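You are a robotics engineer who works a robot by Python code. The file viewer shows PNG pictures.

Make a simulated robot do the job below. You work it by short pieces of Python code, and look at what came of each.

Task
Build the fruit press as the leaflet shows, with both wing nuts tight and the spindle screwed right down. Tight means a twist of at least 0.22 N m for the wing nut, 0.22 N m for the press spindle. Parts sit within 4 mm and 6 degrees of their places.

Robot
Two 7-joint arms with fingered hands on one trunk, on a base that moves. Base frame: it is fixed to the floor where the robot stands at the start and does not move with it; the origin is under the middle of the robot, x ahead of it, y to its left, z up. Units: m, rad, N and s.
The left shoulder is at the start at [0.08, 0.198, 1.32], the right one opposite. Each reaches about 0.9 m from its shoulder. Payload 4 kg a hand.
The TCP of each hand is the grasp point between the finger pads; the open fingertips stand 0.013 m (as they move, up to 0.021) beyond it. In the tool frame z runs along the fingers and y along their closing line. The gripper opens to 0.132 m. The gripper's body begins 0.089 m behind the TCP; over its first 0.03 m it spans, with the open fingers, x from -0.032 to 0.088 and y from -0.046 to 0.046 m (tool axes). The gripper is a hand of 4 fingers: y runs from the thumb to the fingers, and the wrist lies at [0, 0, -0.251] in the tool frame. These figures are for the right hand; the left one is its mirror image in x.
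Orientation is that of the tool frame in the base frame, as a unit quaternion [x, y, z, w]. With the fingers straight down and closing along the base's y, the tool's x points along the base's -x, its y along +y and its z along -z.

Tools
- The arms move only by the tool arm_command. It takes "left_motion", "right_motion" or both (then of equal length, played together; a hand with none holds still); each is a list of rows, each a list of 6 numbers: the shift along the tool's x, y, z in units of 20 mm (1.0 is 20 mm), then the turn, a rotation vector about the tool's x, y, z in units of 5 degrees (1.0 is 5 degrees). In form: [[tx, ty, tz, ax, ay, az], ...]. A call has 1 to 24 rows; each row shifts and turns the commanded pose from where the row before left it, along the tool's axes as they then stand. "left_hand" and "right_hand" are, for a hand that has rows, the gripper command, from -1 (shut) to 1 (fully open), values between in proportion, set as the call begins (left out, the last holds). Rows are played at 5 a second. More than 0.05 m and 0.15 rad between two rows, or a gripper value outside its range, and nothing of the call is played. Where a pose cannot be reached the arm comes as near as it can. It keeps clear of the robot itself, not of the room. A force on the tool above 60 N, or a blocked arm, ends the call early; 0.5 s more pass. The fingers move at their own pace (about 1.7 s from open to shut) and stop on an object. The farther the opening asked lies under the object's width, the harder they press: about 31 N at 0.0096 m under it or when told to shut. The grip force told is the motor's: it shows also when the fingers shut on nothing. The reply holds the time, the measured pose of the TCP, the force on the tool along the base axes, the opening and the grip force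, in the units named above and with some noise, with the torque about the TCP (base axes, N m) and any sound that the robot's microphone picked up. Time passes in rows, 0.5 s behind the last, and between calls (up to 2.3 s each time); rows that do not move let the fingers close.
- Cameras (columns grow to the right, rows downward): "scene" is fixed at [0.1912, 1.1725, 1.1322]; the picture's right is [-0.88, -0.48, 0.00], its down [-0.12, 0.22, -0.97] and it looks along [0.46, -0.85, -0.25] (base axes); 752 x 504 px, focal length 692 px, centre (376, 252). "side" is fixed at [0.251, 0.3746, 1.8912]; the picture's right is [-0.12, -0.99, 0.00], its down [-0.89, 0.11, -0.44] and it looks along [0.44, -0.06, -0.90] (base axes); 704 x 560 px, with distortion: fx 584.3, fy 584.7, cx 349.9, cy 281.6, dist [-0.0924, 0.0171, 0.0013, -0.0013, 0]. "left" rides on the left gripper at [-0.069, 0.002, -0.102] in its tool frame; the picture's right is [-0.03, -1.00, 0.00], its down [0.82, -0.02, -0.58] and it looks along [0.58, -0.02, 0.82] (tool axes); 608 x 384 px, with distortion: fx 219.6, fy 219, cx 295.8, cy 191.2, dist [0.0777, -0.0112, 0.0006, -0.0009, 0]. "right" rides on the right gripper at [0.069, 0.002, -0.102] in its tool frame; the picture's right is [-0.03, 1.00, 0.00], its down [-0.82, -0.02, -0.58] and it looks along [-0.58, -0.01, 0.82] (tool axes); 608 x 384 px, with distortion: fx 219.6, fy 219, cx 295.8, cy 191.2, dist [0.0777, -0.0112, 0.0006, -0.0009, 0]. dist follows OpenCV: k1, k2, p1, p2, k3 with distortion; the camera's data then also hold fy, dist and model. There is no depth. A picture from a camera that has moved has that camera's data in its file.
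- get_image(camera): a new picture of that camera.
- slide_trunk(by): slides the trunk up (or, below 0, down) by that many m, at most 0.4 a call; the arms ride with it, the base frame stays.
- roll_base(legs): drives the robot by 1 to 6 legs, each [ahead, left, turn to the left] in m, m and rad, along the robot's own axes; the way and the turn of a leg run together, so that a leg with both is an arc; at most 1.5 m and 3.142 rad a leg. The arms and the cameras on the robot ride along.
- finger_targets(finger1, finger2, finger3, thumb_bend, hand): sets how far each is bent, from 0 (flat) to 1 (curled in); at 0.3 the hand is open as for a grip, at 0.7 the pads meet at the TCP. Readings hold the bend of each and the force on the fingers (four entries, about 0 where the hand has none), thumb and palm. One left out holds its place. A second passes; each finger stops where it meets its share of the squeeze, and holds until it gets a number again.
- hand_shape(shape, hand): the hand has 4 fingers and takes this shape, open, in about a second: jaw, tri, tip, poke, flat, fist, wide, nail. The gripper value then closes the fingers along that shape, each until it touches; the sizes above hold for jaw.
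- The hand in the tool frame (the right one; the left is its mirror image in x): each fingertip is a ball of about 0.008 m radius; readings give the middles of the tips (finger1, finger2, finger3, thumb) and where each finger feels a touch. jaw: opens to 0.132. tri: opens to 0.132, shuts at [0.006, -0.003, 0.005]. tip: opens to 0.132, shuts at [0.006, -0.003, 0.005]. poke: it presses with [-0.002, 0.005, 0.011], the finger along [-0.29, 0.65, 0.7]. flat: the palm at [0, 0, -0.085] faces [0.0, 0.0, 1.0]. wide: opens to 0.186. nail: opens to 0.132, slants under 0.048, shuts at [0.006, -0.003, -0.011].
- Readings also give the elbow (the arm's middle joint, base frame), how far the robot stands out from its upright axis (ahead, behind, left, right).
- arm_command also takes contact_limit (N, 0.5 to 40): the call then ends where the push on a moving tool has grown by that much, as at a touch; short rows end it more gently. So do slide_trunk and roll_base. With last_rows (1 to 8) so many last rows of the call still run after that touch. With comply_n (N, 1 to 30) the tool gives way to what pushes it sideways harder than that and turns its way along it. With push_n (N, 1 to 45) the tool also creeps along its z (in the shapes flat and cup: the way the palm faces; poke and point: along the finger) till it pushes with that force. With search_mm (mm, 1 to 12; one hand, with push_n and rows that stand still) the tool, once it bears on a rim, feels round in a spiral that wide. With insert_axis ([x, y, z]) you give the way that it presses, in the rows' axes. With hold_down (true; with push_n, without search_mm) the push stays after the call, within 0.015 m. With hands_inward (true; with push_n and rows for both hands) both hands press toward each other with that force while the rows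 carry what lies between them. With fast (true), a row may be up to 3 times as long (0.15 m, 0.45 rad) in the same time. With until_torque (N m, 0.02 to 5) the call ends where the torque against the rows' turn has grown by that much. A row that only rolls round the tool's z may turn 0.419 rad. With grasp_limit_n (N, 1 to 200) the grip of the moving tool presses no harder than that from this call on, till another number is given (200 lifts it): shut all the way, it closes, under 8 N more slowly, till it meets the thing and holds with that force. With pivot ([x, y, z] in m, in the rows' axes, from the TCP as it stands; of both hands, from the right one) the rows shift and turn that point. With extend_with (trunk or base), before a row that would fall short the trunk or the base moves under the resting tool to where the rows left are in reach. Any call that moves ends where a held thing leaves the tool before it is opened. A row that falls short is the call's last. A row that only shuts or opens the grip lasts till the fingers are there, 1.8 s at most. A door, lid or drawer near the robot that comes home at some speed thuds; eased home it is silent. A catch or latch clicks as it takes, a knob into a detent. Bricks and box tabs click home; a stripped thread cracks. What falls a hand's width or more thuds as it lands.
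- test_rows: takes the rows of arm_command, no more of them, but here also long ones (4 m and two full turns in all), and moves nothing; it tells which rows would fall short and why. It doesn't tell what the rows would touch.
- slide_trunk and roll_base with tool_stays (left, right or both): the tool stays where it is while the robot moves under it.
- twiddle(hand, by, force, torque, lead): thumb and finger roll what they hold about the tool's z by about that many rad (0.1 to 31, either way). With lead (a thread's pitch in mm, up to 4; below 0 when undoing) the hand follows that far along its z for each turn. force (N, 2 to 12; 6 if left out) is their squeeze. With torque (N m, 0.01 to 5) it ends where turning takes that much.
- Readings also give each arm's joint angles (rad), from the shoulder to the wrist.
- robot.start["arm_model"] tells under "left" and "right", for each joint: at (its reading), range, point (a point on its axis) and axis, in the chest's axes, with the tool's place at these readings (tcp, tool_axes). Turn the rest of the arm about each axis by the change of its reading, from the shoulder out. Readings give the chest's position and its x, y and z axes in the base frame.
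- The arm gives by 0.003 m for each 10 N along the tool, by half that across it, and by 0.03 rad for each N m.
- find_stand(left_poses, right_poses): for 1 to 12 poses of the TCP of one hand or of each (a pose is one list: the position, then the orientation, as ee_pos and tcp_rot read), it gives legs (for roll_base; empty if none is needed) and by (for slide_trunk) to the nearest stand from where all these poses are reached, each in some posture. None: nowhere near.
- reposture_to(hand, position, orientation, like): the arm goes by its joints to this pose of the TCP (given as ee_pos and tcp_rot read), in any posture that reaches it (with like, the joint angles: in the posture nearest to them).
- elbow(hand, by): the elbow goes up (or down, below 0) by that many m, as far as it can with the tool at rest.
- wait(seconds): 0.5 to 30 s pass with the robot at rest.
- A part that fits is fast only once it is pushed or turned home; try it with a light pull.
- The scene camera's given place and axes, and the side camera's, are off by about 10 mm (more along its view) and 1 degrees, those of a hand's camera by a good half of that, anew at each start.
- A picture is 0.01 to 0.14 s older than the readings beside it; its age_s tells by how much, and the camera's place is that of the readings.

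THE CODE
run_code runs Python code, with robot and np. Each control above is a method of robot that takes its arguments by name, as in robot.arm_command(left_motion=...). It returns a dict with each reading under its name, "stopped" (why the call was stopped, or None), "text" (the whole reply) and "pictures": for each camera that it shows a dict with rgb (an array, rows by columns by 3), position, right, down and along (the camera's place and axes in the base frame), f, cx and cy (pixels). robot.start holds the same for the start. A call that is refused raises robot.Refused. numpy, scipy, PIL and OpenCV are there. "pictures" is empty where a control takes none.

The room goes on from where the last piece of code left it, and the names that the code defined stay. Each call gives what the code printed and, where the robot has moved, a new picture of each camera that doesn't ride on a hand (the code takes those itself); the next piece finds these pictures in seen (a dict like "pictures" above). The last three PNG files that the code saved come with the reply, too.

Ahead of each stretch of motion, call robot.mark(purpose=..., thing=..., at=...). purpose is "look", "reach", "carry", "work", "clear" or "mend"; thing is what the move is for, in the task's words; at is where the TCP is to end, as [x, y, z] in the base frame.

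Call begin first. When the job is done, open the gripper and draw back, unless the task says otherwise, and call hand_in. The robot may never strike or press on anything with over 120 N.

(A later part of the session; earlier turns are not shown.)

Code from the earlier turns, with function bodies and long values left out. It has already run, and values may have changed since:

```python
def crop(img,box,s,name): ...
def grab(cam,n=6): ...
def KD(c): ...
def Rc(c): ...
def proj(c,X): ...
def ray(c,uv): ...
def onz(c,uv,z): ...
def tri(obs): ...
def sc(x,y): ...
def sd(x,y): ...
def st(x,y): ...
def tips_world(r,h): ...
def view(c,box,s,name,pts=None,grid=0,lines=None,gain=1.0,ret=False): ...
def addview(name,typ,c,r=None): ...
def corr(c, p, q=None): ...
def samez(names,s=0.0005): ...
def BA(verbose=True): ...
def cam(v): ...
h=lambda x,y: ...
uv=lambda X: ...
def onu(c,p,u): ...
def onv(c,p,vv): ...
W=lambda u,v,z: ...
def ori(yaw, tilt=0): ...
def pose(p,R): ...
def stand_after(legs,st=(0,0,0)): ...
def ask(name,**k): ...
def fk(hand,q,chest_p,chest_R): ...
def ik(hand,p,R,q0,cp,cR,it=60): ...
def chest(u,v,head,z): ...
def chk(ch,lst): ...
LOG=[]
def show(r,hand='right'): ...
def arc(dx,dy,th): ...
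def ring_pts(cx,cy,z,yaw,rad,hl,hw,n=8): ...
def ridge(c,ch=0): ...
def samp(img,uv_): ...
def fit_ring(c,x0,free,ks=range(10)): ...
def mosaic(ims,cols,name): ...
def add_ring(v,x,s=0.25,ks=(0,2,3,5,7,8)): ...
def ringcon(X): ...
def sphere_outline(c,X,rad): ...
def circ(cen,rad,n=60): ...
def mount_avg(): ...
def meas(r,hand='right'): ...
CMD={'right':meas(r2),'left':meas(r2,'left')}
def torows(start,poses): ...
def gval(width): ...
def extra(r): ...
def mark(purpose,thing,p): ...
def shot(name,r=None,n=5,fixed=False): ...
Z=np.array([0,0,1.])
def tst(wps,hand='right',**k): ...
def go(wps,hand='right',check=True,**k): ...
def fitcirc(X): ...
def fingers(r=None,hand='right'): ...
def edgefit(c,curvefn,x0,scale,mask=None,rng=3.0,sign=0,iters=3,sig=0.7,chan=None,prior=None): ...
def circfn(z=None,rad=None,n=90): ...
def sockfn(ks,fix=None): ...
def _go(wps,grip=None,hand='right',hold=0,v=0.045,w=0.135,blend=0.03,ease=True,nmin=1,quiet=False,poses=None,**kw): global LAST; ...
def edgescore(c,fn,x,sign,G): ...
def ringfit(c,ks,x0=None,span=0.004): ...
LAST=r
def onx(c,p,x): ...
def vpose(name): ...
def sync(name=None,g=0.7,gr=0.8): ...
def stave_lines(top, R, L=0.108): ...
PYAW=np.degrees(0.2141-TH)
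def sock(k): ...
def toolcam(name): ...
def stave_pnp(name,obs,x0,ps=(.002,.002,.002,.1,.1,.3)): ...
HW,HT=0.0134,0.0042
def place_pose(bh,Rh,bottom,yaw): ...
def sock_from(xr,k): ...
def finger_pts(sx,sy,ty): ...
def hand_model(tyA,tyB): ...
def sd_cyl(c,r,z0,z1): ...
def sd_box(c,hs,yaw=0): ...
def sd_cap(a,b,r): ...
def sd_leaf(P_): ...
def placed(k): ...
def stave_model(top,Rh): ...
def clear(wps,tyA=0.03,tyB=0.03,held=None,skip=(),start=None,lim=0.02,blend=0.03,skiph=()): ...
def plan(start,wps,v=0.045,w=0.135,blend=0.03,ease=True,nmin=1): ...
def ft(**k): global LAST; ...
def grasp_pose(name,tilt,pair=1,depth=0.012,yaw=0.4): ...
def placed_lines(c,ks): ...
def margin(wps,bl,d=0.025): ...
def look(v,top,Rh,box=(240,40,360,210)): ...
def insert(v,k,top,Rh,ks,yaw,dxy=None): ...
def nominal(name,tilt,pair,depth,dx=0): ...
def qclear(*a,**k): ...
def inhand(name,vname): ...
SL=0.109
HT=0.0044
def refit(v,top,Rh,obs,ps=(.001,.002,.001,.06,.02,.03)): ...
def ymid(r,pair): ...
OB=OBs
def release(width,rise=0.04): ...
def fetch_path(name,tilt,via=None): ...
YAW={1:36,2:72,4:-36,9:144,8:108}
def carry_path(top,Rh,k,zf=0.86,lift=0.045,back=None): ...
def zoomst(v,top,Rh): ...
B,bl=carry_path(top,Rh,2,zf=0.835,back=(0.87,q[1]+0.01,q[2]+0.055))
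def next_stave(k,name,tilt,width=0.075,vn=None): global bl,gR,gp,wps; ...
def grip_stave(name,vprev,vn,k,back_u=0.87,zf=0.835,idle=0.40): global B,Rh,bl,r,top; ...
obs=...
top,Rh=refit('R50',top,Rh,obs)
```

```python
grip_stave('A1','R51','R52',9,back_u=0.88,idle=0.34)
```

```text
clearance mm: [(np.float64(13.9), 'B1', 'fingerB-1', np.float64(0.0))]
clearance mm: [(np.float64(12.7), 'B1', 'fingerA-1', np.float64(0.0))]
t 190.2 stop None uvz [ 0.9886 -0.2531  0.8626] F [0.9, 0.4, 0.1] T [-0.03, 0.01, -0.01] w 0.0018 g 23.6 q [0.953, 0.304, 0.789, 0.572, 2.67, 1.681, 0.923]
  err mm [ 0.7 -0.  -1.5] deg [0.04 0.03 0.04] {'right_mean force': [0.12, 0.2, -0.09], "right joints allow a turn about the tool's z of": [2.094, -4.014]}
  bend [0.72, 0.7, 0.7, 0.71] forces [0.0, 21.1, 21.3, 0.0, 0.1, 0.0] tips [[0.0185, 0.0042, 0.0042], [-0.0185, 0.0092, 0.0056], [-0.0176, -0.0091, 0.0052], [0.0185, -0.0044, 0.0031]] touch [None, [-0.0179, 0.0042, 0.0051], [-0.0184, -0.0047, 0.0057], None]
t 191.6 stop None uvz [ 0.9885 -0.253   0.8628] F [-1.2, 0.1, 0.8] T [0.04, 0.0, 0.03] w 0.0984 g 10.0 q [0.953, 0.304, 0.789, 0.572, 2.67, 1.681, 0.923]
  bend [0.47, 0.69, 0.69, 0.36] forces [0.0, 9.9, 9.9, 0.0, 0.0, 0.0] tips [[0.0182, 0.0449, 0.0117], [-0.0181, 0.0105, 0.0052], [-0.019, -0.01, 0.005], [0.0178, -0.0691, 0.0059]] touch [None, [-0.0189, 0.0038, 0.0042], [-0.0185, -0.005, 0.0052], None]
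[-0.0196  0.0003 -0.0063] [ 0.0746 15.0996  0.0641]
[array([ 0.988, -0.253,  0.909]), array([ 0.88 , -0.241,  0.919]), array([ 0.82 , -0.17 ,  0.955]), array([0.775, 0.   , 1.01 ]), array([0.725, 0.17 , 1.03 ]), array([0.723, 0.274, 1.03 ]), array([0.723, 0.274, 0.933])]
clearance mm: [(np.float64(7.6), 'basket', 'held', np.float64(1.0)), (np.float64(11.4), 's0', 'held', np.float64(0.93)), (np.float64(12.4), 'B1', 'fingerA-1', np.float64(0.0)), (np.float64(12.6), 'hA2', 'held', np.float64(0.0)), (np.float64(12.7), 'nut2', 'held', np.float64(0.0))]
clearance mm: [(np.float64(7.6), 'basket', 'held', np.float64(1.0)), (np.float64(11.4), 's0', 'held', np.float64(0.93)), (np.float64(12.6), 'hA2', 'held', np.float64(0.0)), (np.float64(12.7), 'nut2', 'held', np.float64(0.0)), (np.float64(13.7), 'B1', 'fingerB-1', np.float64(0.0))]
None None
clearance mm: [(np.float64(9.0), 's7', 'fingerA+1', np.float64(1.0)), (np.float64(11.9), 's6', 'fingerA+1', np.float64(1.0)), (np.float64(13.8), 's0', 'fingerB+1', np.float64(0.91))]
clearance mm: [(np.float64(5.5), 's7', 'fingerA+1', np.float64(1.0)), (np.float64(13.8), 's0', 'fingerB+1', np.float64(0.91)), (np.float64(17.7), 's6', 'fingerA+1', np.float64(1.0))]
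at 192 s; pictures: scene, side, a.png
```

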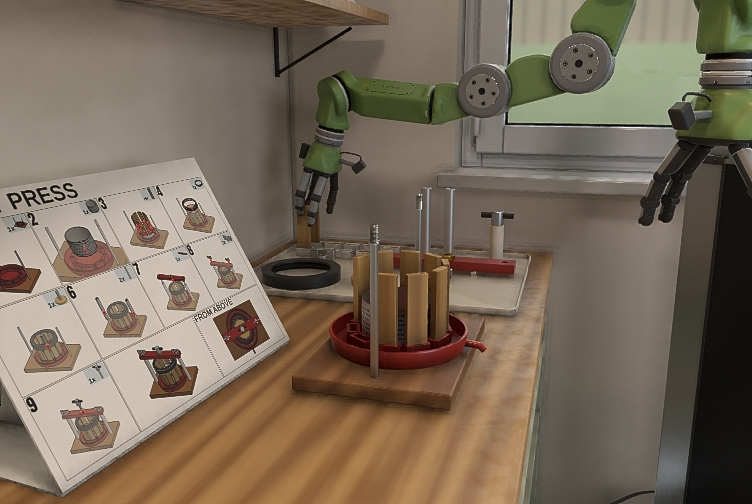

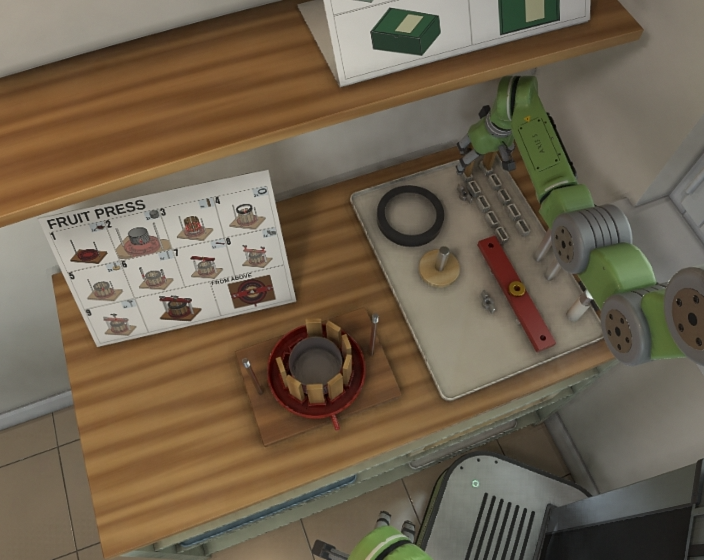

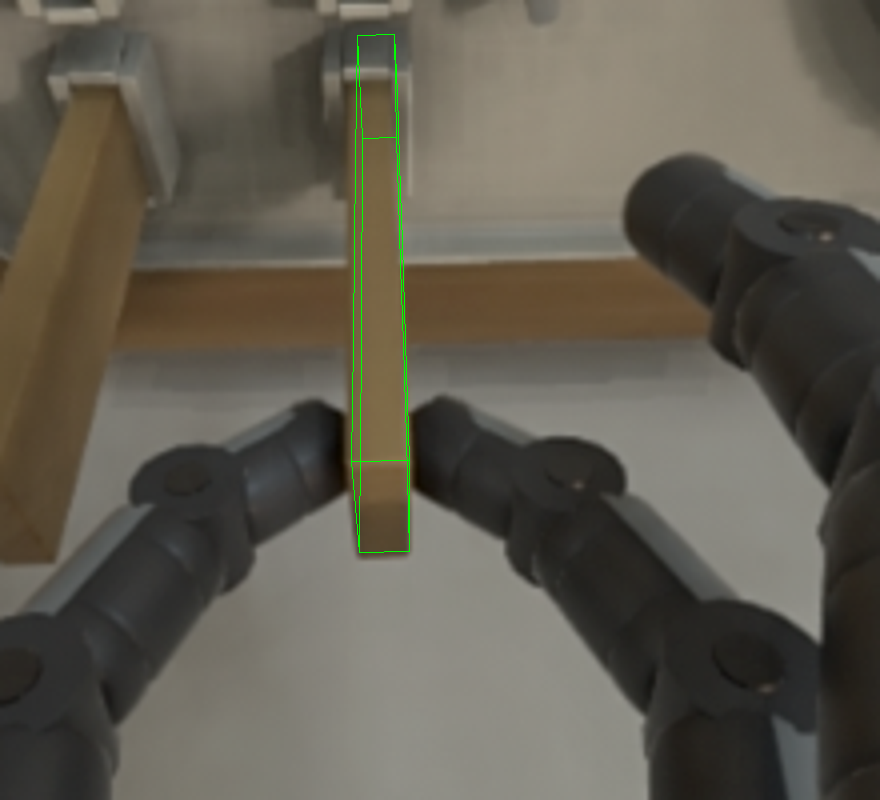

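```python
m=clear(B,0.069,0.01,held=stave_model(top,Rh),blend=bl,skiph=('hA1','table'));assert m>6
mark('carry','stave',B[-1][0]); r=go(B,blend=bl); fingers()
shot('R53',fixed=True); look('R53',top,Rh,box=(250,60,340,180)); zoomst('R53',top,Rh)
```

```text
clearance mm: [(np.float64(7.6), 'basket', 'held', np.float64(1.0)), (np.float64(11.4), 's0', 'held', np.float64(0.93)), (np.float64(12.6), 'hA2', 'held', np.float64(0.0)), (np.float64(12.7), 'nut2', 'held', np.float64(0.0)), (np.float64(13.7), 'B1', 'fingerB-1', np.float64(0.0))]
t 198.7 stop None uvz [0.7231 0.274  0.9334] F [0.2, 0.3, 0.1] T [0.02, 0.0, 0.01] w 0.0998 g 9.7 q [-0.019, 0.513, 0.784, 0.445, 2.642, 2.19, -0.81]
  err mm [-0.3 -0.2  0.6] deg [0.19 0.2  0.14] {"right joints allow a turn about the tool's z of": [3.84, -2.269]}
  bend [0.46, 0.69, 0.69, 0.36] forces [0.0, 9.5, 9.5, 0.0, 0.1, 0.0] tips [[0.0182, 0.0459, 0.011], [-0.0181, 0.0105, 0.0052], [-0.019, -0.01, 0.005], [0.0178, -0.0691, 0.0059]] touch [None, [-0.0181, 0.0044, 0.0052], [-0.0185, -0.0053, 0.005], None]
0.109 [array([288.4, 108. ]), array([298.7, 107.7])]
0 [array([286.6, 214.5]), array([302.7, 214.1])]
at 199 s; pictures: scene, side, a.png, b.png
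```

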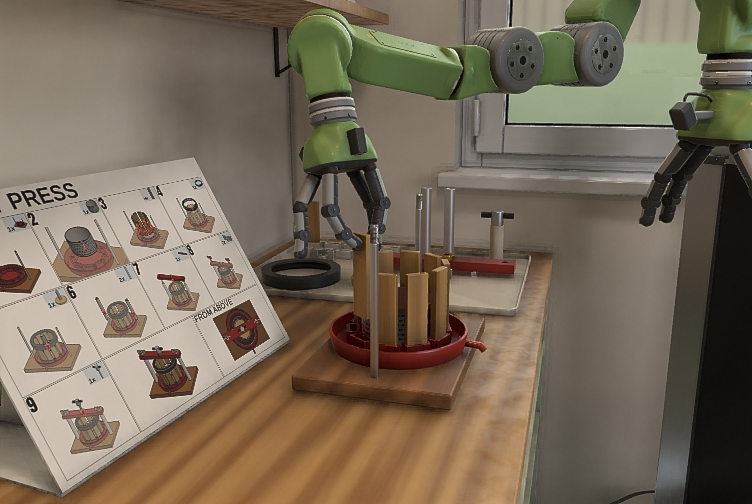

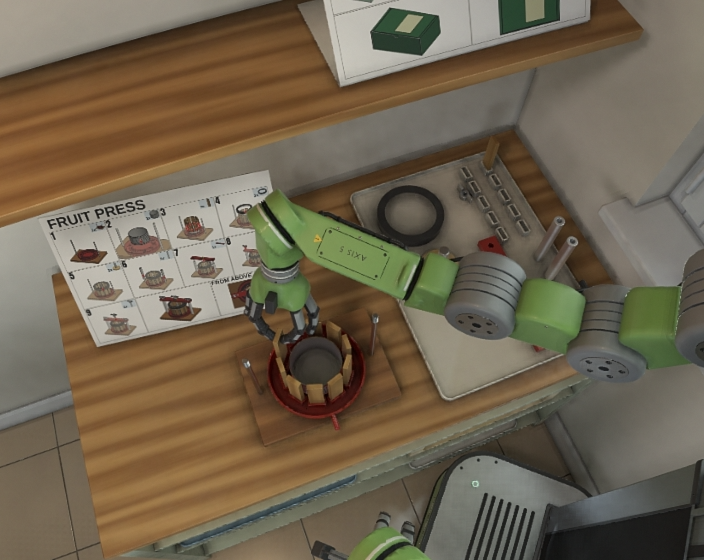

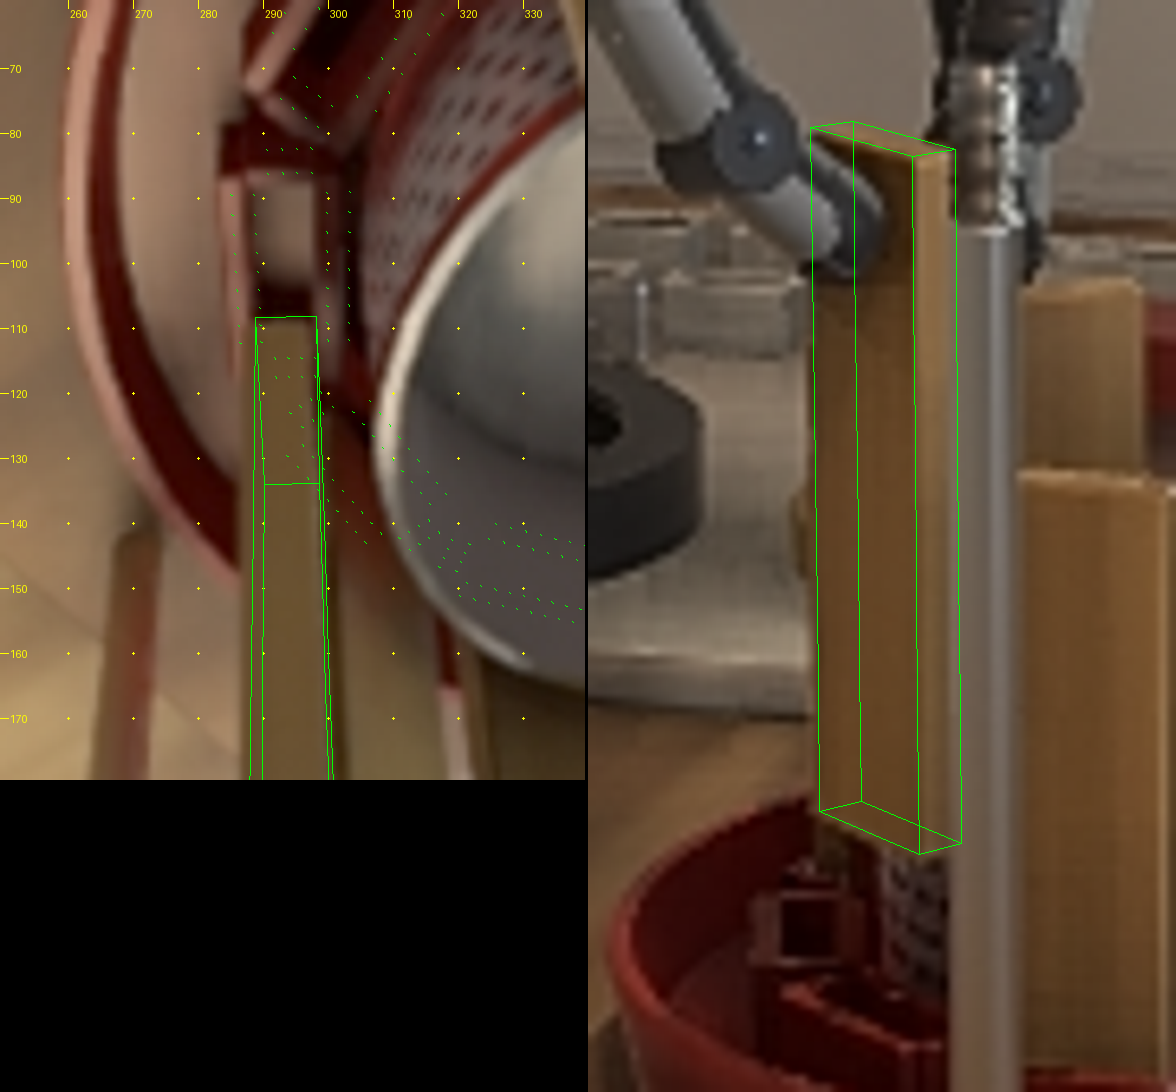

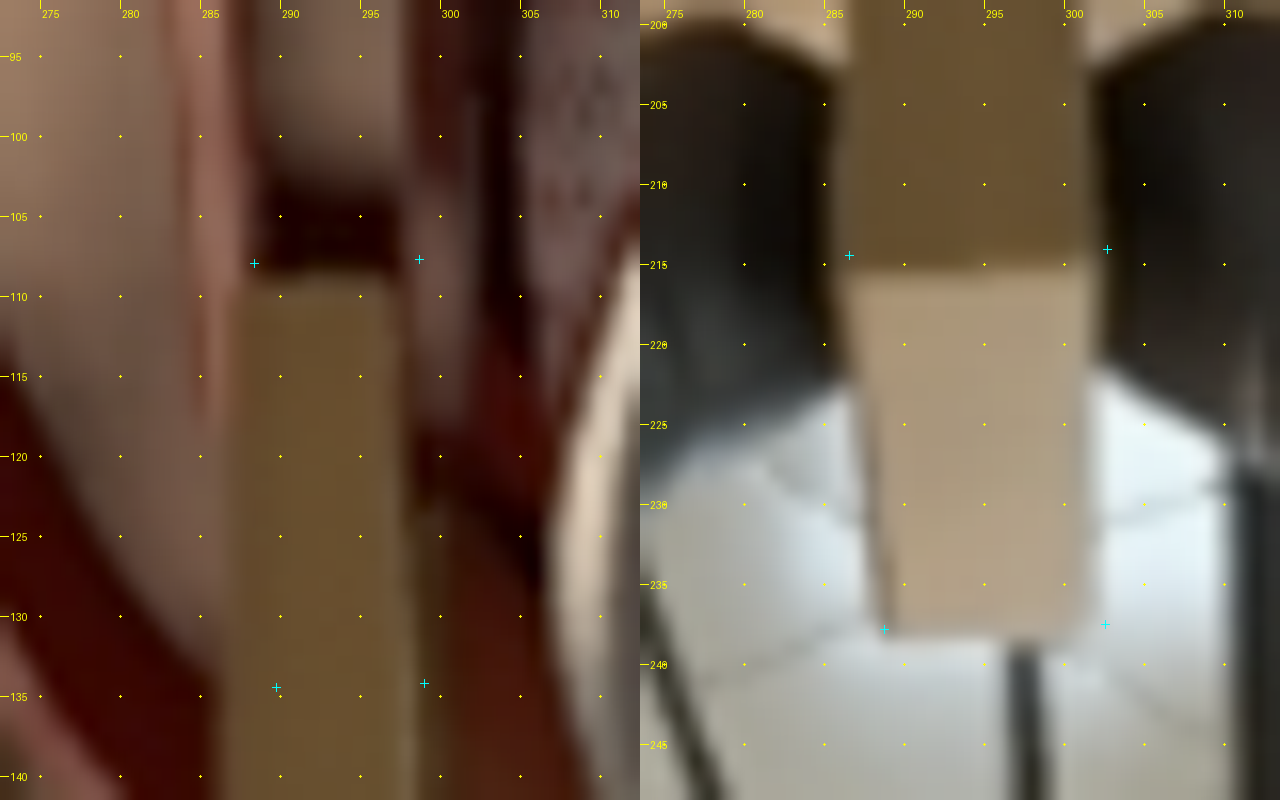

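```python
obs=[((HW,-HT,SL),(287.5,108.8)),((HW,HT,SL),(297.4,108.6)),((HW,-HT,0),(286.0,215.6)),((HW,HT,0),(302.2,215.3)),((-HW,-HT,0),(288.2,238.6)),((-HW,HT,0),(301.9,238.4))]
top,Rh=refit('R53',top,Rh,obs)
mark('work','stave',CMD['right'][0]-0.047*Z)
z=insert('R53',9,top,Rh,[9],PYAW+YAW[9],dxy=(0.0009,0.0010))
```

```text
in hand [-0.0202 -0.0001 -0.0065] [ 0.4395 15.0953  0.2545] was [-0.0196  0.0003 -0.0063] [ 0.0746 15.0996  0.0641] res 0.6
offset [  2.3938  -2.3371 -31.0579]
t 201.5 stop stopped in row 11 (right hand): the force on the tool changed by as much as was asked; the commanded pose now lies on the row's line, as far along as the tool got uvz [0.7257 0.2746 0.8868] F [0.2, 0.2, 0.5] T [0.02, 0.01, -0.01] w 0.0998 g 10.0 q [-0.017, 0.548, 0.649, 0.428, 2.724, 2.03, -0.75]
  err mm [ 1.1 -0.  -0. ] deg [ 0.05 -0.05 -0.17] {"right joints allow a turn about the tool's z of": [3.84, -2.269]}
  bend [0.46, 0.69, 0.69, 0.36] forces [0.0, 9.9, 9.8, 0.0, 0.0, 0.1] tips [[0.0182, 0.0459, 0.011], [-0.0181, 0.0105, 0.0052], [-0.019, -0.01, 0.005], [0.0178, -0.0691, 0.0059]] touch [None, [-0.0181, 0.0034, 0.0047], [-0.0183, -0.0048, 0.0051], None]
foot z 0.7893
at 202 s; pictures: scene, side
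```

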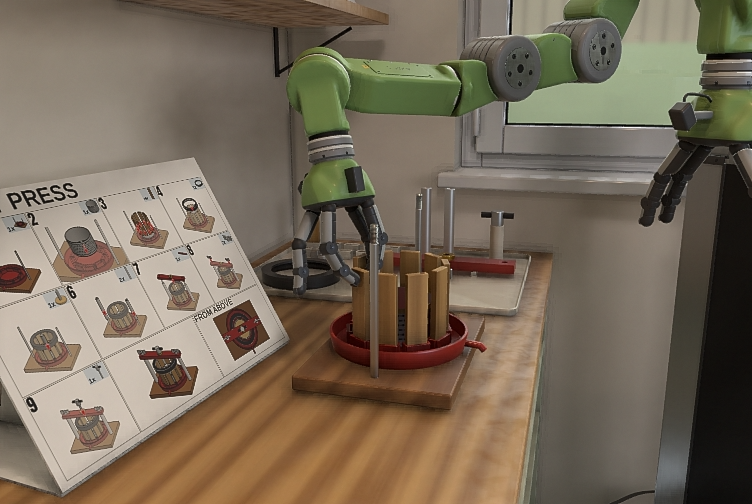

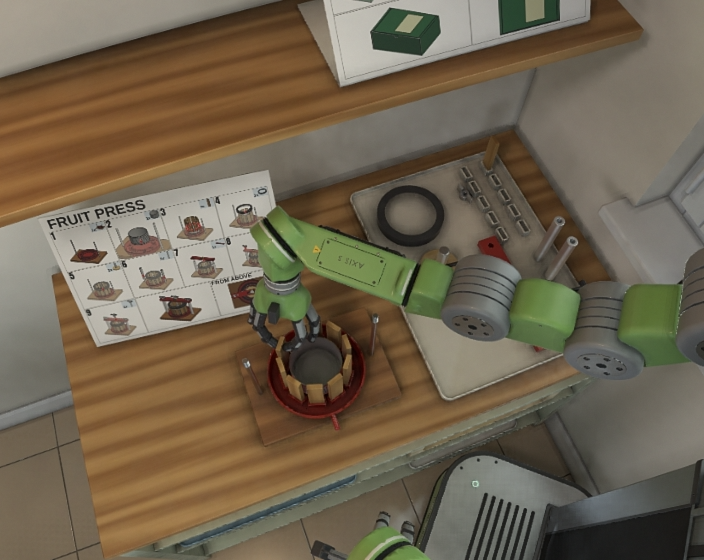

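```python
next_stave(9,'B1',15,vn='R54')
```

```text
clearance mm: [(np.float64(6.0), 's7', 'fingerA+1', np.float64(0.0)), (np.float64(15.3), 's6', 'fingerA+1', np.float64(0.0)), (np.float64(17.5), 's0', 'fingerB+1', np.float64(0.0))]
clearance mm: [(np.float64(6.0), 's7', 'fingerA+1', np.float64(0.0)), (np.float64(15.3), 's6', 'fingerA+1', np.float64(0.0))]
clearance mm: [(np.float64(6.0), 's7', 'fingerA+1', np.float64(0.0)), (np.float64(15.3), 's6', 'fingerA+1', np.float64(0.0))]
clearance mm: [(np.float64(19.2), 's7', 'fingerA+1', np.float64(0.0))]
t 203.6 stop None uvz [0.7257 0.2746 0.927 ] F [0.3, 0.0, 0.4] T [-0.01, 0.03, 0.0] w 0.0514 g 0.1 q [-0.019, 0.531, 0.757, 0.426, 2.655, 2.157, -0.799]
  err mm [ 0.5 -0.   0.2] deg [-0.04 -0.13 -0.03] {"right joints allow a turn about the tool's z of": [3.84, -2.269]}
t 210.3 stop None uvz [ 0.9889 -0.3102  0.8665] F [0.1, 0.5, -1.0] T [-0.02, 0.0, 0.01] w 0.0304 g 0.0 q [1.059, 0.429, 0.513, 0.782, 2.655, 1.766, 0.782]
  err mm [ 1.4 -1.3  2.3] deg [-0.04  0.08  0.19] {"right joints allow a turn about the tool's z of": [2.269, -3.84]}
  bend [0.6, 0.61, 0.61, 0.61] forces [0.1, 0.0, 0.1, 0.0, 0.0, 0.0] tips [[0.0179, 0.0234, 0.006], [-0.0178, 0.023, 0.0051], [-0.0183, -0.0229, 0.0055], [0.0186, -0.0236, 0.0044]] touch None
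[ 1.3632 -1.258   2.295 ]
at 210 s; pictures: scene, side, a.png
```

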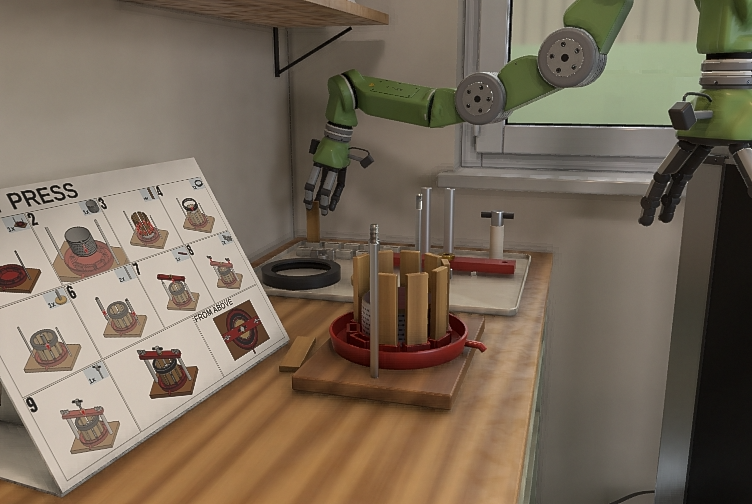

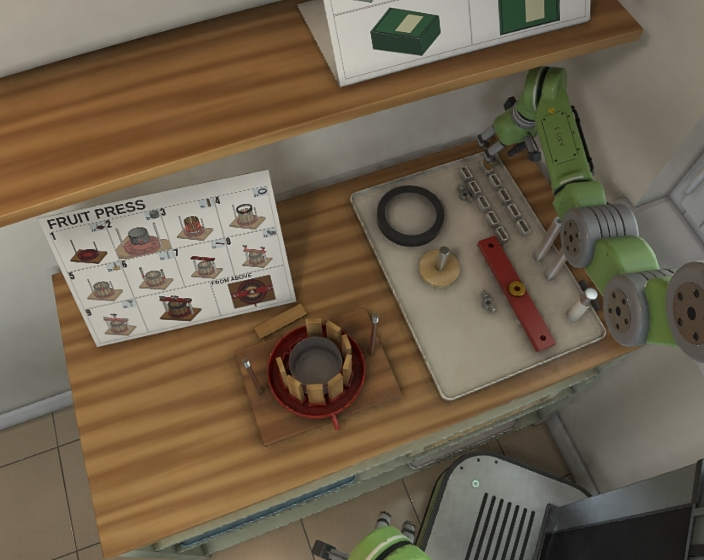

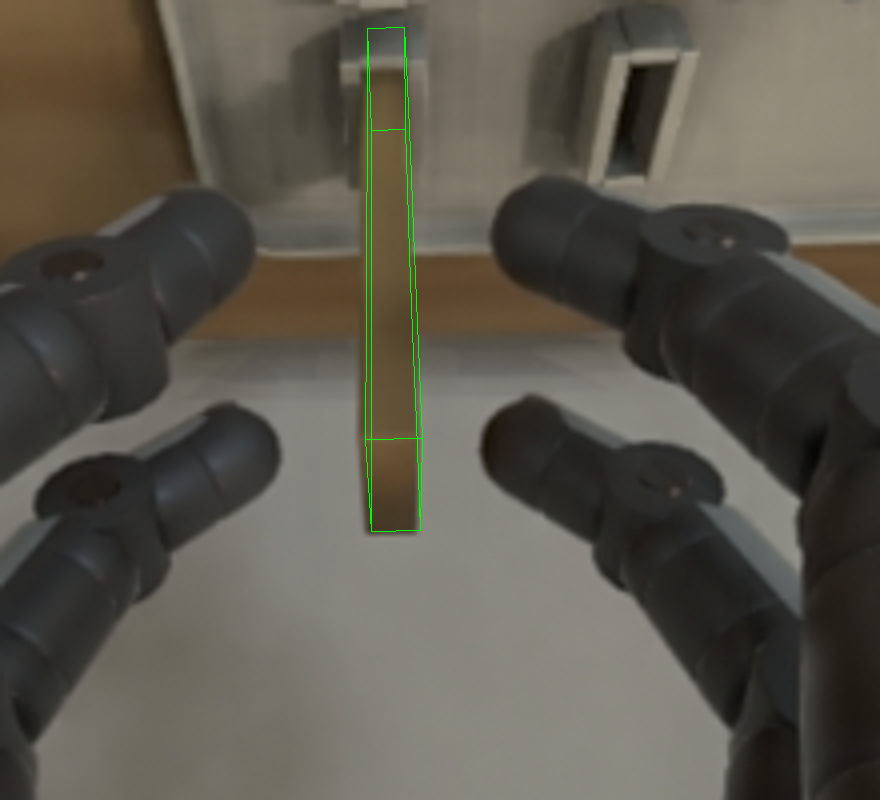

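```python
for r_ in LOG[-4:]:
    print(r_['text'][:1500]); print('---')
cS=grab('scene',5)[0];cD=grab('side',5)[0]
addview('F1S','scene',cS,LAST);addview('F1D','side',cD,LAST)
view(cam('F1D'),(225,280,405,450),6,'a.png',grid=10,gain=1.2)
view(cam('F1S'),(260,230,480,420),5,'b.png',grid=10,gain=1.2)
```

```text
t: 201.5
left_ee_pos: [0.2326, 0.3256, 0.9751]
left_tcp_rot: [-0.502, 0.865, 0.0, -0.001]
left_force: [-0.3, -0.1, 0.1]
left_wrist_torque: [0.0, 0.01, 0.02]
left_width: 0.1319
left_finger_force: 0.1
left_shape: jaw
left_bend: [0.3, 0.3, 0.3, 0.3]
left_finger forces: [0.0, 0.1, 0.0, 0.1, 0.0, 0.0]
left_fingertips: [[-0.0188, 0.0744, 0.0053], [0.0185, 0.0745, 0.004], [0.0177, -0.0738, 0.0055], [-0.0182, -0.0735, 0.0051]]
left_joint angles: [-0.054, -1.073, 1.644, 1.477, 1.892, 2.812, -2.766]
left_elbow: [0.0765, 0.0799, 1.1172]
right_ee_pos: [0.6457, 0.4302, 0.8868]
right_tcp_rot: [0.97, -0.203, -0.129, -0.024]
right_force: [0.2, 0.2, 0.5]
right_wrist_torque: [0.02, 0.01, -0.01]
right_width: 0.0998
right_finger_force: 10.0
right_shape: fingers
right_bend: [0.46, 0.69, 0.69, 0.36]
right_finger forces: [0.0, 9.9, 9.8, 0.0, 0.0, 0.1]
right_fingertips: [[0.0182, 0.0459, 0.011], [-0.0181, 0.0105, 0.0052], [-0.019, -0.01, 0.005], [0.0178, -0.0691, 0.0059]]
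right_touch: [-, [-0.0181, 0.0034, 0.0047], [-0.0183, -0.0048, 0.0051], -]
right_joint angles: [-0.017, 0.548, 0.649, 0.428, 2.724, 2.03, -0.75]
right_elbow: [0.5582, 0.1336, 1.1513]
right joints allow a turn about the tool's z of: [3.84, -2.269]
trunk travel left (down, up): [-0.73, 0.11]
robot x, y, heading: [0.2229, -0.0629, 1.053]
stands out: [0.718, 0.275, 0.275, 0.275]
chest position: [0.2225, -0.0592, 1.3219]
chest axes: [[0.4965, 0.868, -0.0023], [-0.868, 0.4965, -0.0001], [0.0011, 0.002, 1.0]]
stopped in row 11 (right hand
---
t: 203.6
left_ee_pos: [0.2325, 0.3254, 0.9752]
left_tcp_rot: [-0.502, 0.865, 0.0, -0.001]
left_force: [-1.1, 0.1, 0.6]
left_wrist_torque: [-0.03, 0.04, 0.0]
left_width: 0.1319
left_finger_force: 0.1
left_shape: jaw
left_bend: [0.3, 0.3, 0.3, 0.3]
left_finger forces: [0.0, 0.1, 0.0, 0.1, 0.0, 0.0]
left_fingertips: [[-0.0188, 0.0744, 0.0053], [0.0185, 0.0745, 0.004], [0.0177, -0.0738, 0.0055], [-0.0182, -0.0735, 0.0051]]
left_joint angles: [-0.054, -1.073, 1.644, 1.478, 1.892, 2.812, -2.766]
left_elbow: [0.0765, 0.0799, 1.1172]
right_ee_pos: [0.6457, 0.4302, 0.927]
right_tcp_rot: [0.971, -0.203, -0.128, -0.024]
right_force: [0.3, 0.0, 0.4]
right_wrist_torque: [-0.01, 0.03, 0.0]
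right_width: 0.0514
right_finger_force: 0.1
right_shape: tip
right_bend: [0.57, 0.68, 0.68, 0.49]
right_finger forces: [0.0, 0.8, 0.7, 0.0, 0.0, 0.1]
right_fingertips: [[0.0184, 0.0275, 0.0066], [-0.0181, 0.0106, 0.0066], [-0.0178, -0.0107, 0.0057], [0.0174, -0.0557, 0.0073]]
right_touch: [-, [-0.0178, 0.0049, 0.0062], [-0.0173, -0.0042, 0.0055], -]
right_joint angles: [-0.019, 0.531, 0.757, 0.426, 2.655, 2.157, -0.799]
right_elbow: [0.5565, 0.1351, 1.1626]
right joints allow a turn about the tool's z of: [3.84, -2.269]
trunk travel left (down, up): [-0.73, 0.11]
robot x, y, heading: [0.2229, -0.0629, 1.053]
stands out: [0.713, 0.275, 0.275, 0.275]
chest position: [0.2224, -0.0594, 1.3219]
chest axes: [[0.4965, 0.868, -0.0022], [-0.868, 0.4965, -0.0001], [0.001, 0.0019, 1.0]]
---
t: 207.3
left_ee_pos: [0.2328, 0.3254, 0.9752]
left_tcp_rot: [-0.502, 0.865, 0.0, -0.001]
left_force: [-0.3, 0.4, -0.4]
left_wrist_torque: [0.0, 0.01, -0.04]
left_width: 0.1319
left_finger_force: 0.1
left_shape: jaw
left_bend: [0.3, 0.3, 0.3, 0.3]
left_finger forces: [0.1, 0.1, 0.0, 0.0, 0.0, 0.0]
left_fingertips: [[-0.0188, 0.0744, 0.0053], [0.0185, 0.0745, 0.004], [0.0177, -0.0738, 0.0055], [-0.0182, -0.0735, 0.0051]]
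left_joint angles: [-0.054, -1.063, 1.635, 1.475, 1.895, 2.808, -2.763]
left_elbow: [0.0769, 0.0852, 1.1223]
right_ee_pos: [0.7697, 0.1775, 0.978]
right_tcp_rot: [-0.592, 0.796, 0.076, 0.103]
right_force: [0.1, 0.0, -0.1]
right_wrist_torque: [0.01, 0.01, 0.02]
right_width: 0.0305
right_finger_force: 0.0
right_shape: tip
right_bend: [0.6, 0.61, 0.61, 0.61]
right_finger forces: [0.1, 0.0, 0.1, 0.0, 0.0, 0.0]
right_fingertips: [[0.0179, 0.0234, 0.006], [-0.0178, 0.023, 0.0051], [-0.0183, -0.0229, 0.0055], [0.0186, -0.0236, 0.0044]]
right_joint angles: [0.475, -0.361, 1.307, 1.162, 2.37, 2.449, -0.005]
right_elbow: [0.5179, -0.0378, 1.0964]
right joints allow a turn about the tool's z of: [3.316, -3.142]
trunk travel left (down, up): [-0.73, 0.11]
robot x, y, heading: [0.2229, -0.0629, 1.053]
stands out: [0.516, 0.275, 0.275, 0.427]
chest position: [0.2222, -0.0612, 1.3222]
chest axes: [[0.4965, 0.868, -0.0012], [-0.868, 0.4965, 0.0002], [0.0008, 0.001, 1.0]]
---
t: 210.3
left_ee_pos: [0.2346, 0.3254, 0.9748]
left_tcp_rot: [-0.503, 0.865, 0.0, -0.001]
left_force: [0.2, 0.0, -0.1]
left_wrist_torque: [-0.02, -0.02, 0.01]
left_width: 0.1319
left_finger_force: 0.1
left_shape: jaw
left_bend: [0.3, 0.3, 0.3, 0.3]
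left_finger forces: [0.0, 0.0, 0.1, 0.0, 0.0, 0.1]
left_fingertips: [[-0.0188, 0.0744, 0.0053], [0.0185, 0.0745, 0.004], [0.0177, -0.0738, 0.0055], [-0.0182, -0.0735, 0.0051]]
left_joint angles: [-0.051, -1.063, 1.635, 1.477, 1.897, 2.808, -2.765]
left_elbow: [0.0752, 0.0844, 1.1185]
right_ee_pos: [1.0333, -0.0807, 0.8665]
right_tcp_rot: [-0.117, 0.985, 0.015, 0.129]
right_force: [0.1, 0.5, -1.0]
right_wrist_torque: [-0.02, 0.0, 0.01]
right_width: 0.0304
right_finger_force: 0.0
right_shape: tip
right_bend: [0.6, 0.61, 0.61, 0.61]
right_finger forces: [0.1, 0.0, 0.1, 0.0, 0.0, 0.0]
right_fingertips: [[0.0179, 0.0234, 0.006], [-0.0178, 0.023, 0.0051], [-0.0183, -0.0229, 0.0055], [0.0186, -0.0236, 0.0044]]
right_joint angles: [1.059, 0.429, 0.513, 0.782, 2.655, 1.766, 0.782]
right_elbow: [0.6607, -0.0941, 1.0988]
right joints allow a turn about the tool's z of: [2.269, -3.84]
trunk travel left (down, up): [-0.73, 0.11]
robot x, y, heading: [0.2229, -0.0629, 1.053]
stands out: [0.444, 0.275, 0.275, 0.767]
chest position: [0.2254, -0.0618, 1.3222]
chest axes: [[0.4965, 0.868, -0.0012], [-0.868, 0.4965, 0.0014], [0.0018, 0.0003, 1.0]]
---
at 210 s; pictures: a.png, b.png
```

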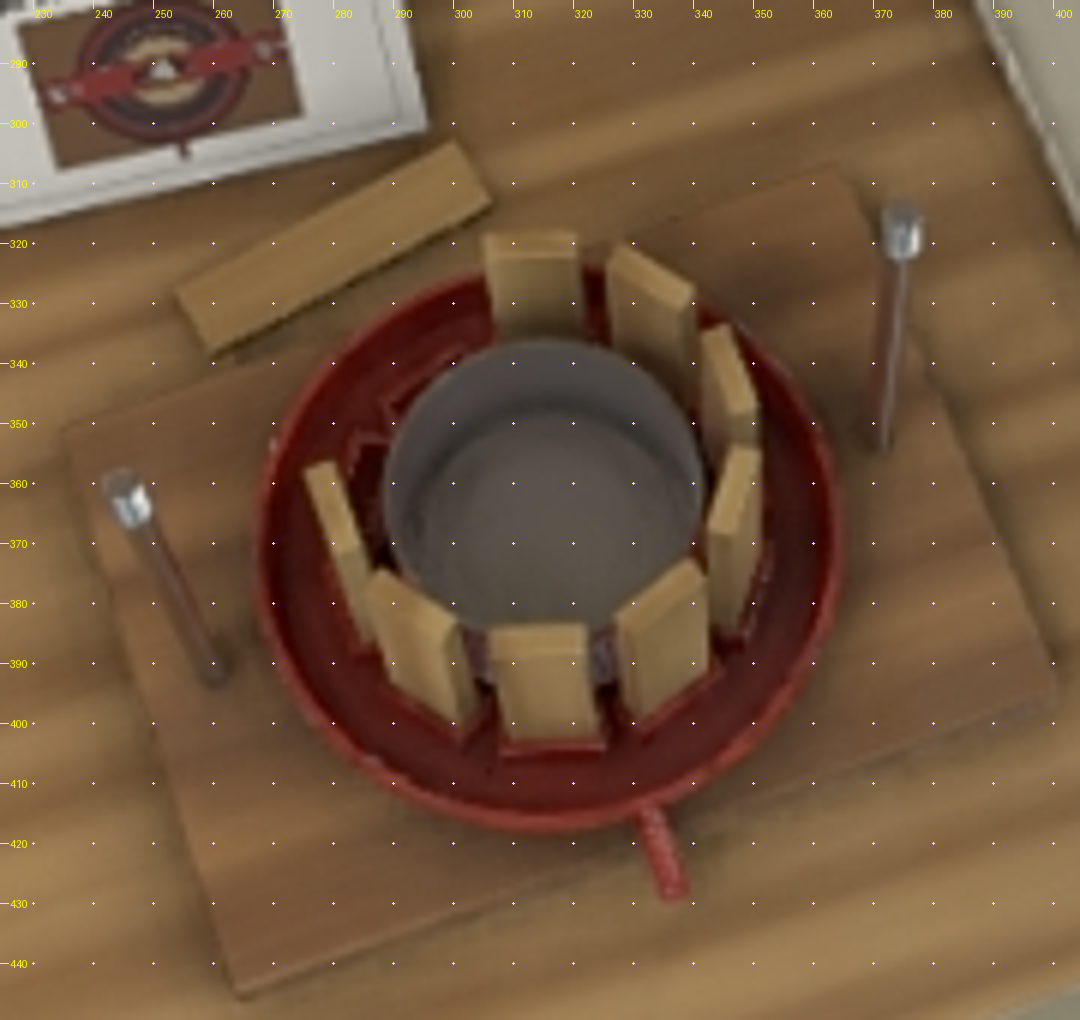

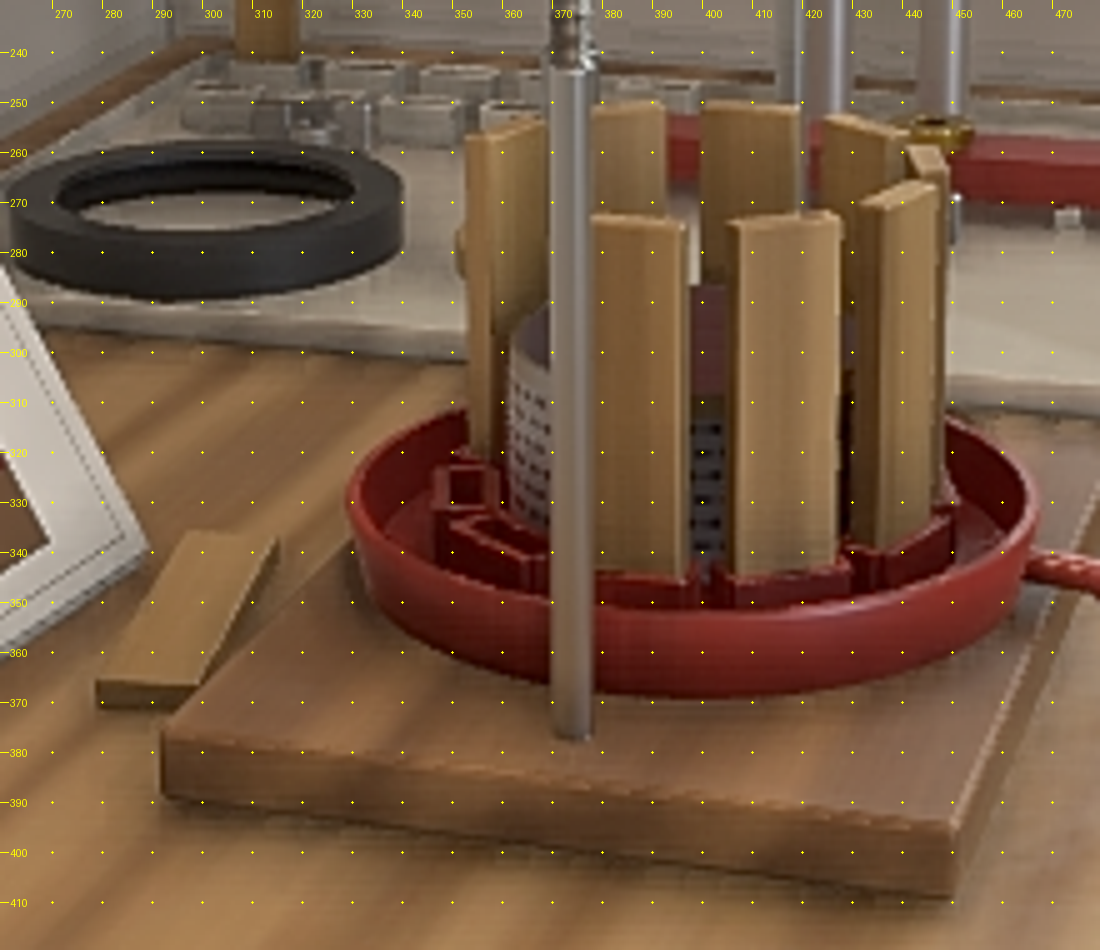

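```python
OB.pop('s9',None)
cD=cam('F1D');cS=cam('F1S')
pxD=[(253.6,328.0),(300.6,302.8),(306.4,313.0),(259.6,338.2)]
FC=np.array([onz(cD,p,0.7686) for p in pxD]);print([uv(f).round(4) for f in FC])
pxS=[(278.6,365.6),(296.8,335.8),(315.2,337.0),(298.6,366.6)]
FT=[tri([(cD,a),(cS,b)]) for a,b in zip(pxD,pxS)]
for X,e in FT: print(uv(X).round(4),e)
grip_stave('B1','R54','R55',9,back_u=0.88,idle=0.35)
```

```text
[array([0.8118, 0.3232, 0.7686]), array([0.8312, 0.2144, 0.7686]), array([0.8049, 0.2106, 0.7686]), array([0.786 , 0.3182, 0.7686])]
[0.8119 0.3233 0.7694] [array([-0.1, -0.1]), array([0.3, 0.1])]
[0.8311 0.2145 0.7691] [array([-0. , -0.1]), array([0.1, 0. ])]
[0.8044 0.2105 0.7687] [array([0.1, 0.2]), array([-0.3, -0.1])]
[0.786  0.3182 0.769 ] [array([-0., -0.]), array([0.1, 0. ])]
clearance mm: []
clearance mm: []
t 212.0 stop None uvz [ 0.9891 -0.3099  0.8663] F [-0.2, 0.5, -0.6] T [-0.02, -0.01, 0.02] w 0.0016 g 23.7 q [1.059, 0.426, 0.515, 0.784, 2.655, 1.766, 0.782]
  err mm [ 1.1  0.3 -0. ] deg [-0.1  -0.03  0.13] {'right_mean force': [0.01, 0.11, -0.07], "right joints allow a turn about the tool's z of": [2.269, -3.84]}
  bend [0.71, 0.69, 0.7, 0.72] forces [0.0, 16.1, 16.1, 0.0, 0.1, 0.1] tips [[0.0184, 0.0054, 0.0038], [-0.0183, 0.0106, 0.0053], [-0.0178, -0.0093, 0.0047], [0.018, -0.0051, 0.0036]] touch [None, [-0.0181, 0.0046, 0.0048], [-0.0175, -0.0033, 0.0053], None]
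t 213.3 stop None uvz [ 0.9891 -0.3099  0.8666] F [0.2, 0.2, -0.2] T [-0.04, 0.01, 0.0] w 0.0996 g 10.8 q [1.059, 0.426, 0.515, 0.784, 2.655, 1.766, 0.782]
  bend [0.46, 0.69, 0.69, 0.37] forces [0.1, 9.8, 9.7, 0.1, 0.0, 0.1] tips [[0.0186, 0.0456, 0.01], [-0.0183, 0.0106, 0.0053], [-0.0179, -0.0108, 0.0052], [0.0176, -0.0686, 0.0048]] touch [None, [-0.0184, 0.0052, 0.0052], [-0.0186, -0.0044, 0.0052], None]
[-0.0189 -0.0001 -0.0023] [-0.1681 15.0936  0.1298]
[array([ 0.988, -0.311,  0.912]), array([ 0.88 , -0.299,  0.922]), array([ 0.82 , -0.17 ,  0.955]), array([0.775, 0.   , 1.01 ]), array([0.725, 0.17 , 1.03 ]), array([0.724, 0.274, 1.03 ]), array([0.724, 0.274, 0.937])]
clearance mm: [(np.float64(7.6), 'basket', 'held', np.float64(1.0)), (np.float64(11.4), 's0', 'held', np.float64(0.93)), (np.float64(12.7), 'hB2', 'held', np.float64(0.0))]
clearance mm: [(np.float64(7.6), 'basket', 'held', np.float64(1.0)), (np.float64(11.4), 's0', 'held', np.float64(0.93)), (np.float64(12.7), 'hB2', 'held', np.float64(0.0))]
None None
clearance mm: [(np.float64(9.9), 's7', 'fingerA+1', np.float64(1.0)), (np.float64(12.2), 's6', 'fingerA+1', np.float64(1.0)), (np.float64(14.3), 's0', 'fingerB+1', np.float64(0.94))]
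clearance mm: [(np.float64(6.1), 's7', 'fingerA+1', np.float64(1.0)), (np.float64(14.3), 's0', 'fingerB+1', np.float64(0.94)), (np.float64(18.6), 's6', 'fingerA+1', np.float64(1.0))]
at 213 s; pictures: scene, side, a.png
```

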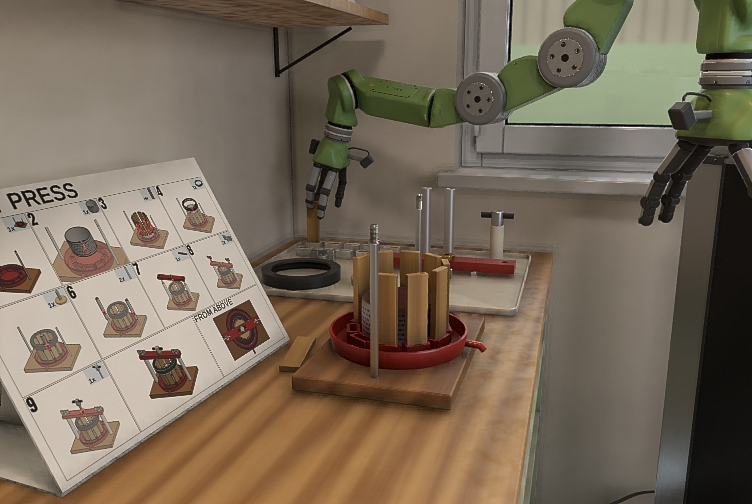

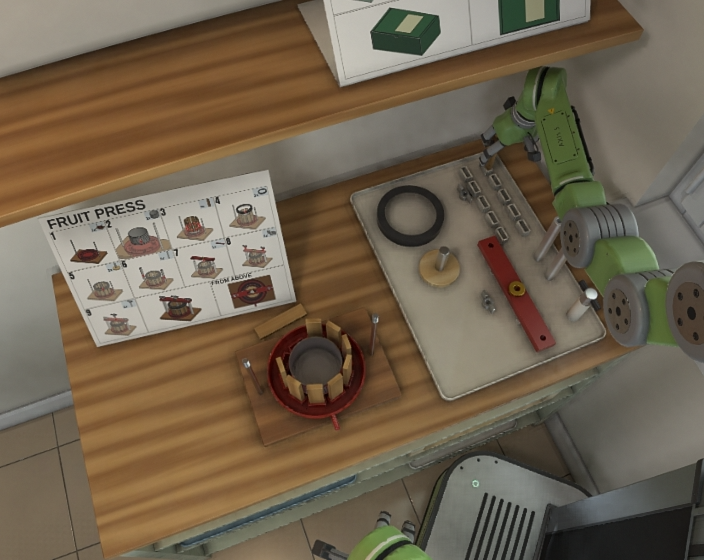

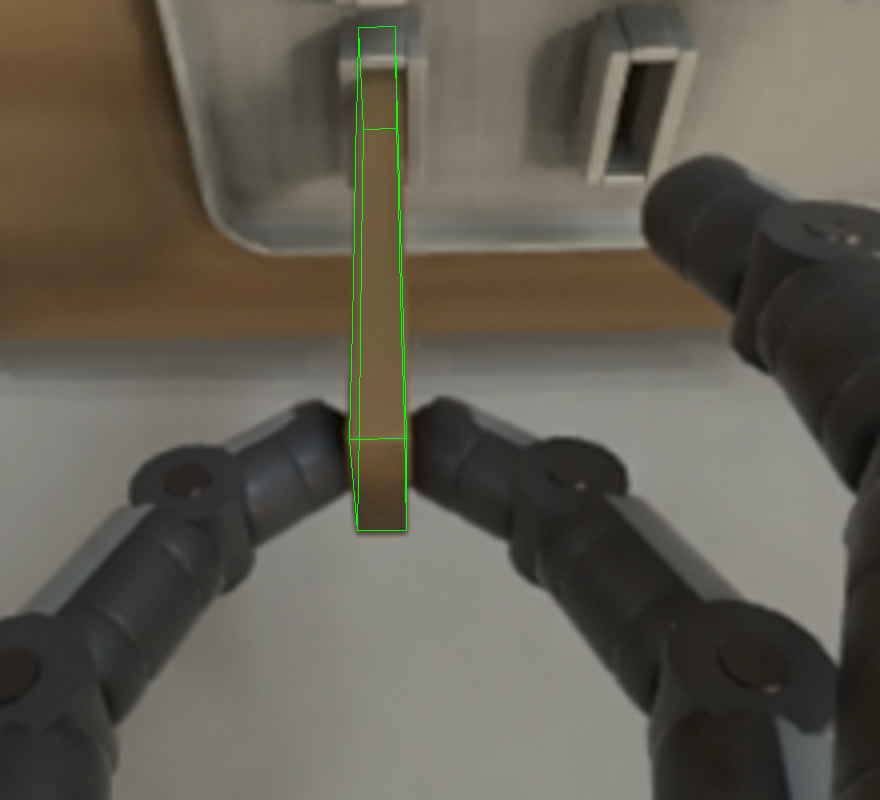

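```python
m=clear(B,0.069,0.01,held=stave_model(top,Rh),blend=bl,skiph=('hB1','table'));assert m>6
mark('carry','stave',B[-1][0]); r=go(B,blend=bl); fingers()
shot('R56',fixed=True); look('R56',top,Rh,box=(250,60,340,180)); zoomst('R56',top,Rh)
view(cam('R56'),(0,0,608,384),2,'c.png',lines=[proj(cam('R56'),np.r_[FC,FC[:1]])])
```

```text
clearance mm: [(np.float64(7.6), 'basket', 'held', np.float64(1.0)), (np.float64(11.4), 's0', 'held', np.float64(0.93)), (np.float64(12.7), 'hB2', 'held', np.float64(0.0))]
t 219.9 stop None uvz [0.7234 0.2753 0.9351] F [0.0, 1.1, -1.2] T [-0.04, -0.01, 0.02] w 0.1011 g 9.8 q [-0.021, 0.518, 0.74, 0.485, 2.639, 2.19, -0.81]
  err mm [-0.2  1.6 -1.7] deg [ 0.04  0.21 -0.03] {"right joints allow a turn about the tool's z of": [3.84, -2.269]}
  bend [0.45, 0.69, 0.69, 0.37] forces [0.0, 9.3, 9.4, 0.0, 0.0, 0.1] tips [[0.0181, 0.0471, 0.0102], [-0.0183, 0.0106, 0.0053], [-0.0179, -0.0108, 0.0052], [0.0179, -0.0686, 0.0049]] touch [None, [-0.0177, 0.0054, 0.0046], [-0.0174, -0.0041, 0.0058], None]
0.109 [array([288.6, 105.9]), array([298.8, 105.7])]
0 [array([286.1, 208.9]), array([301.9, 208.6])]
at 220 s; pictures: scene, side, a.png, b.png, c.png
```

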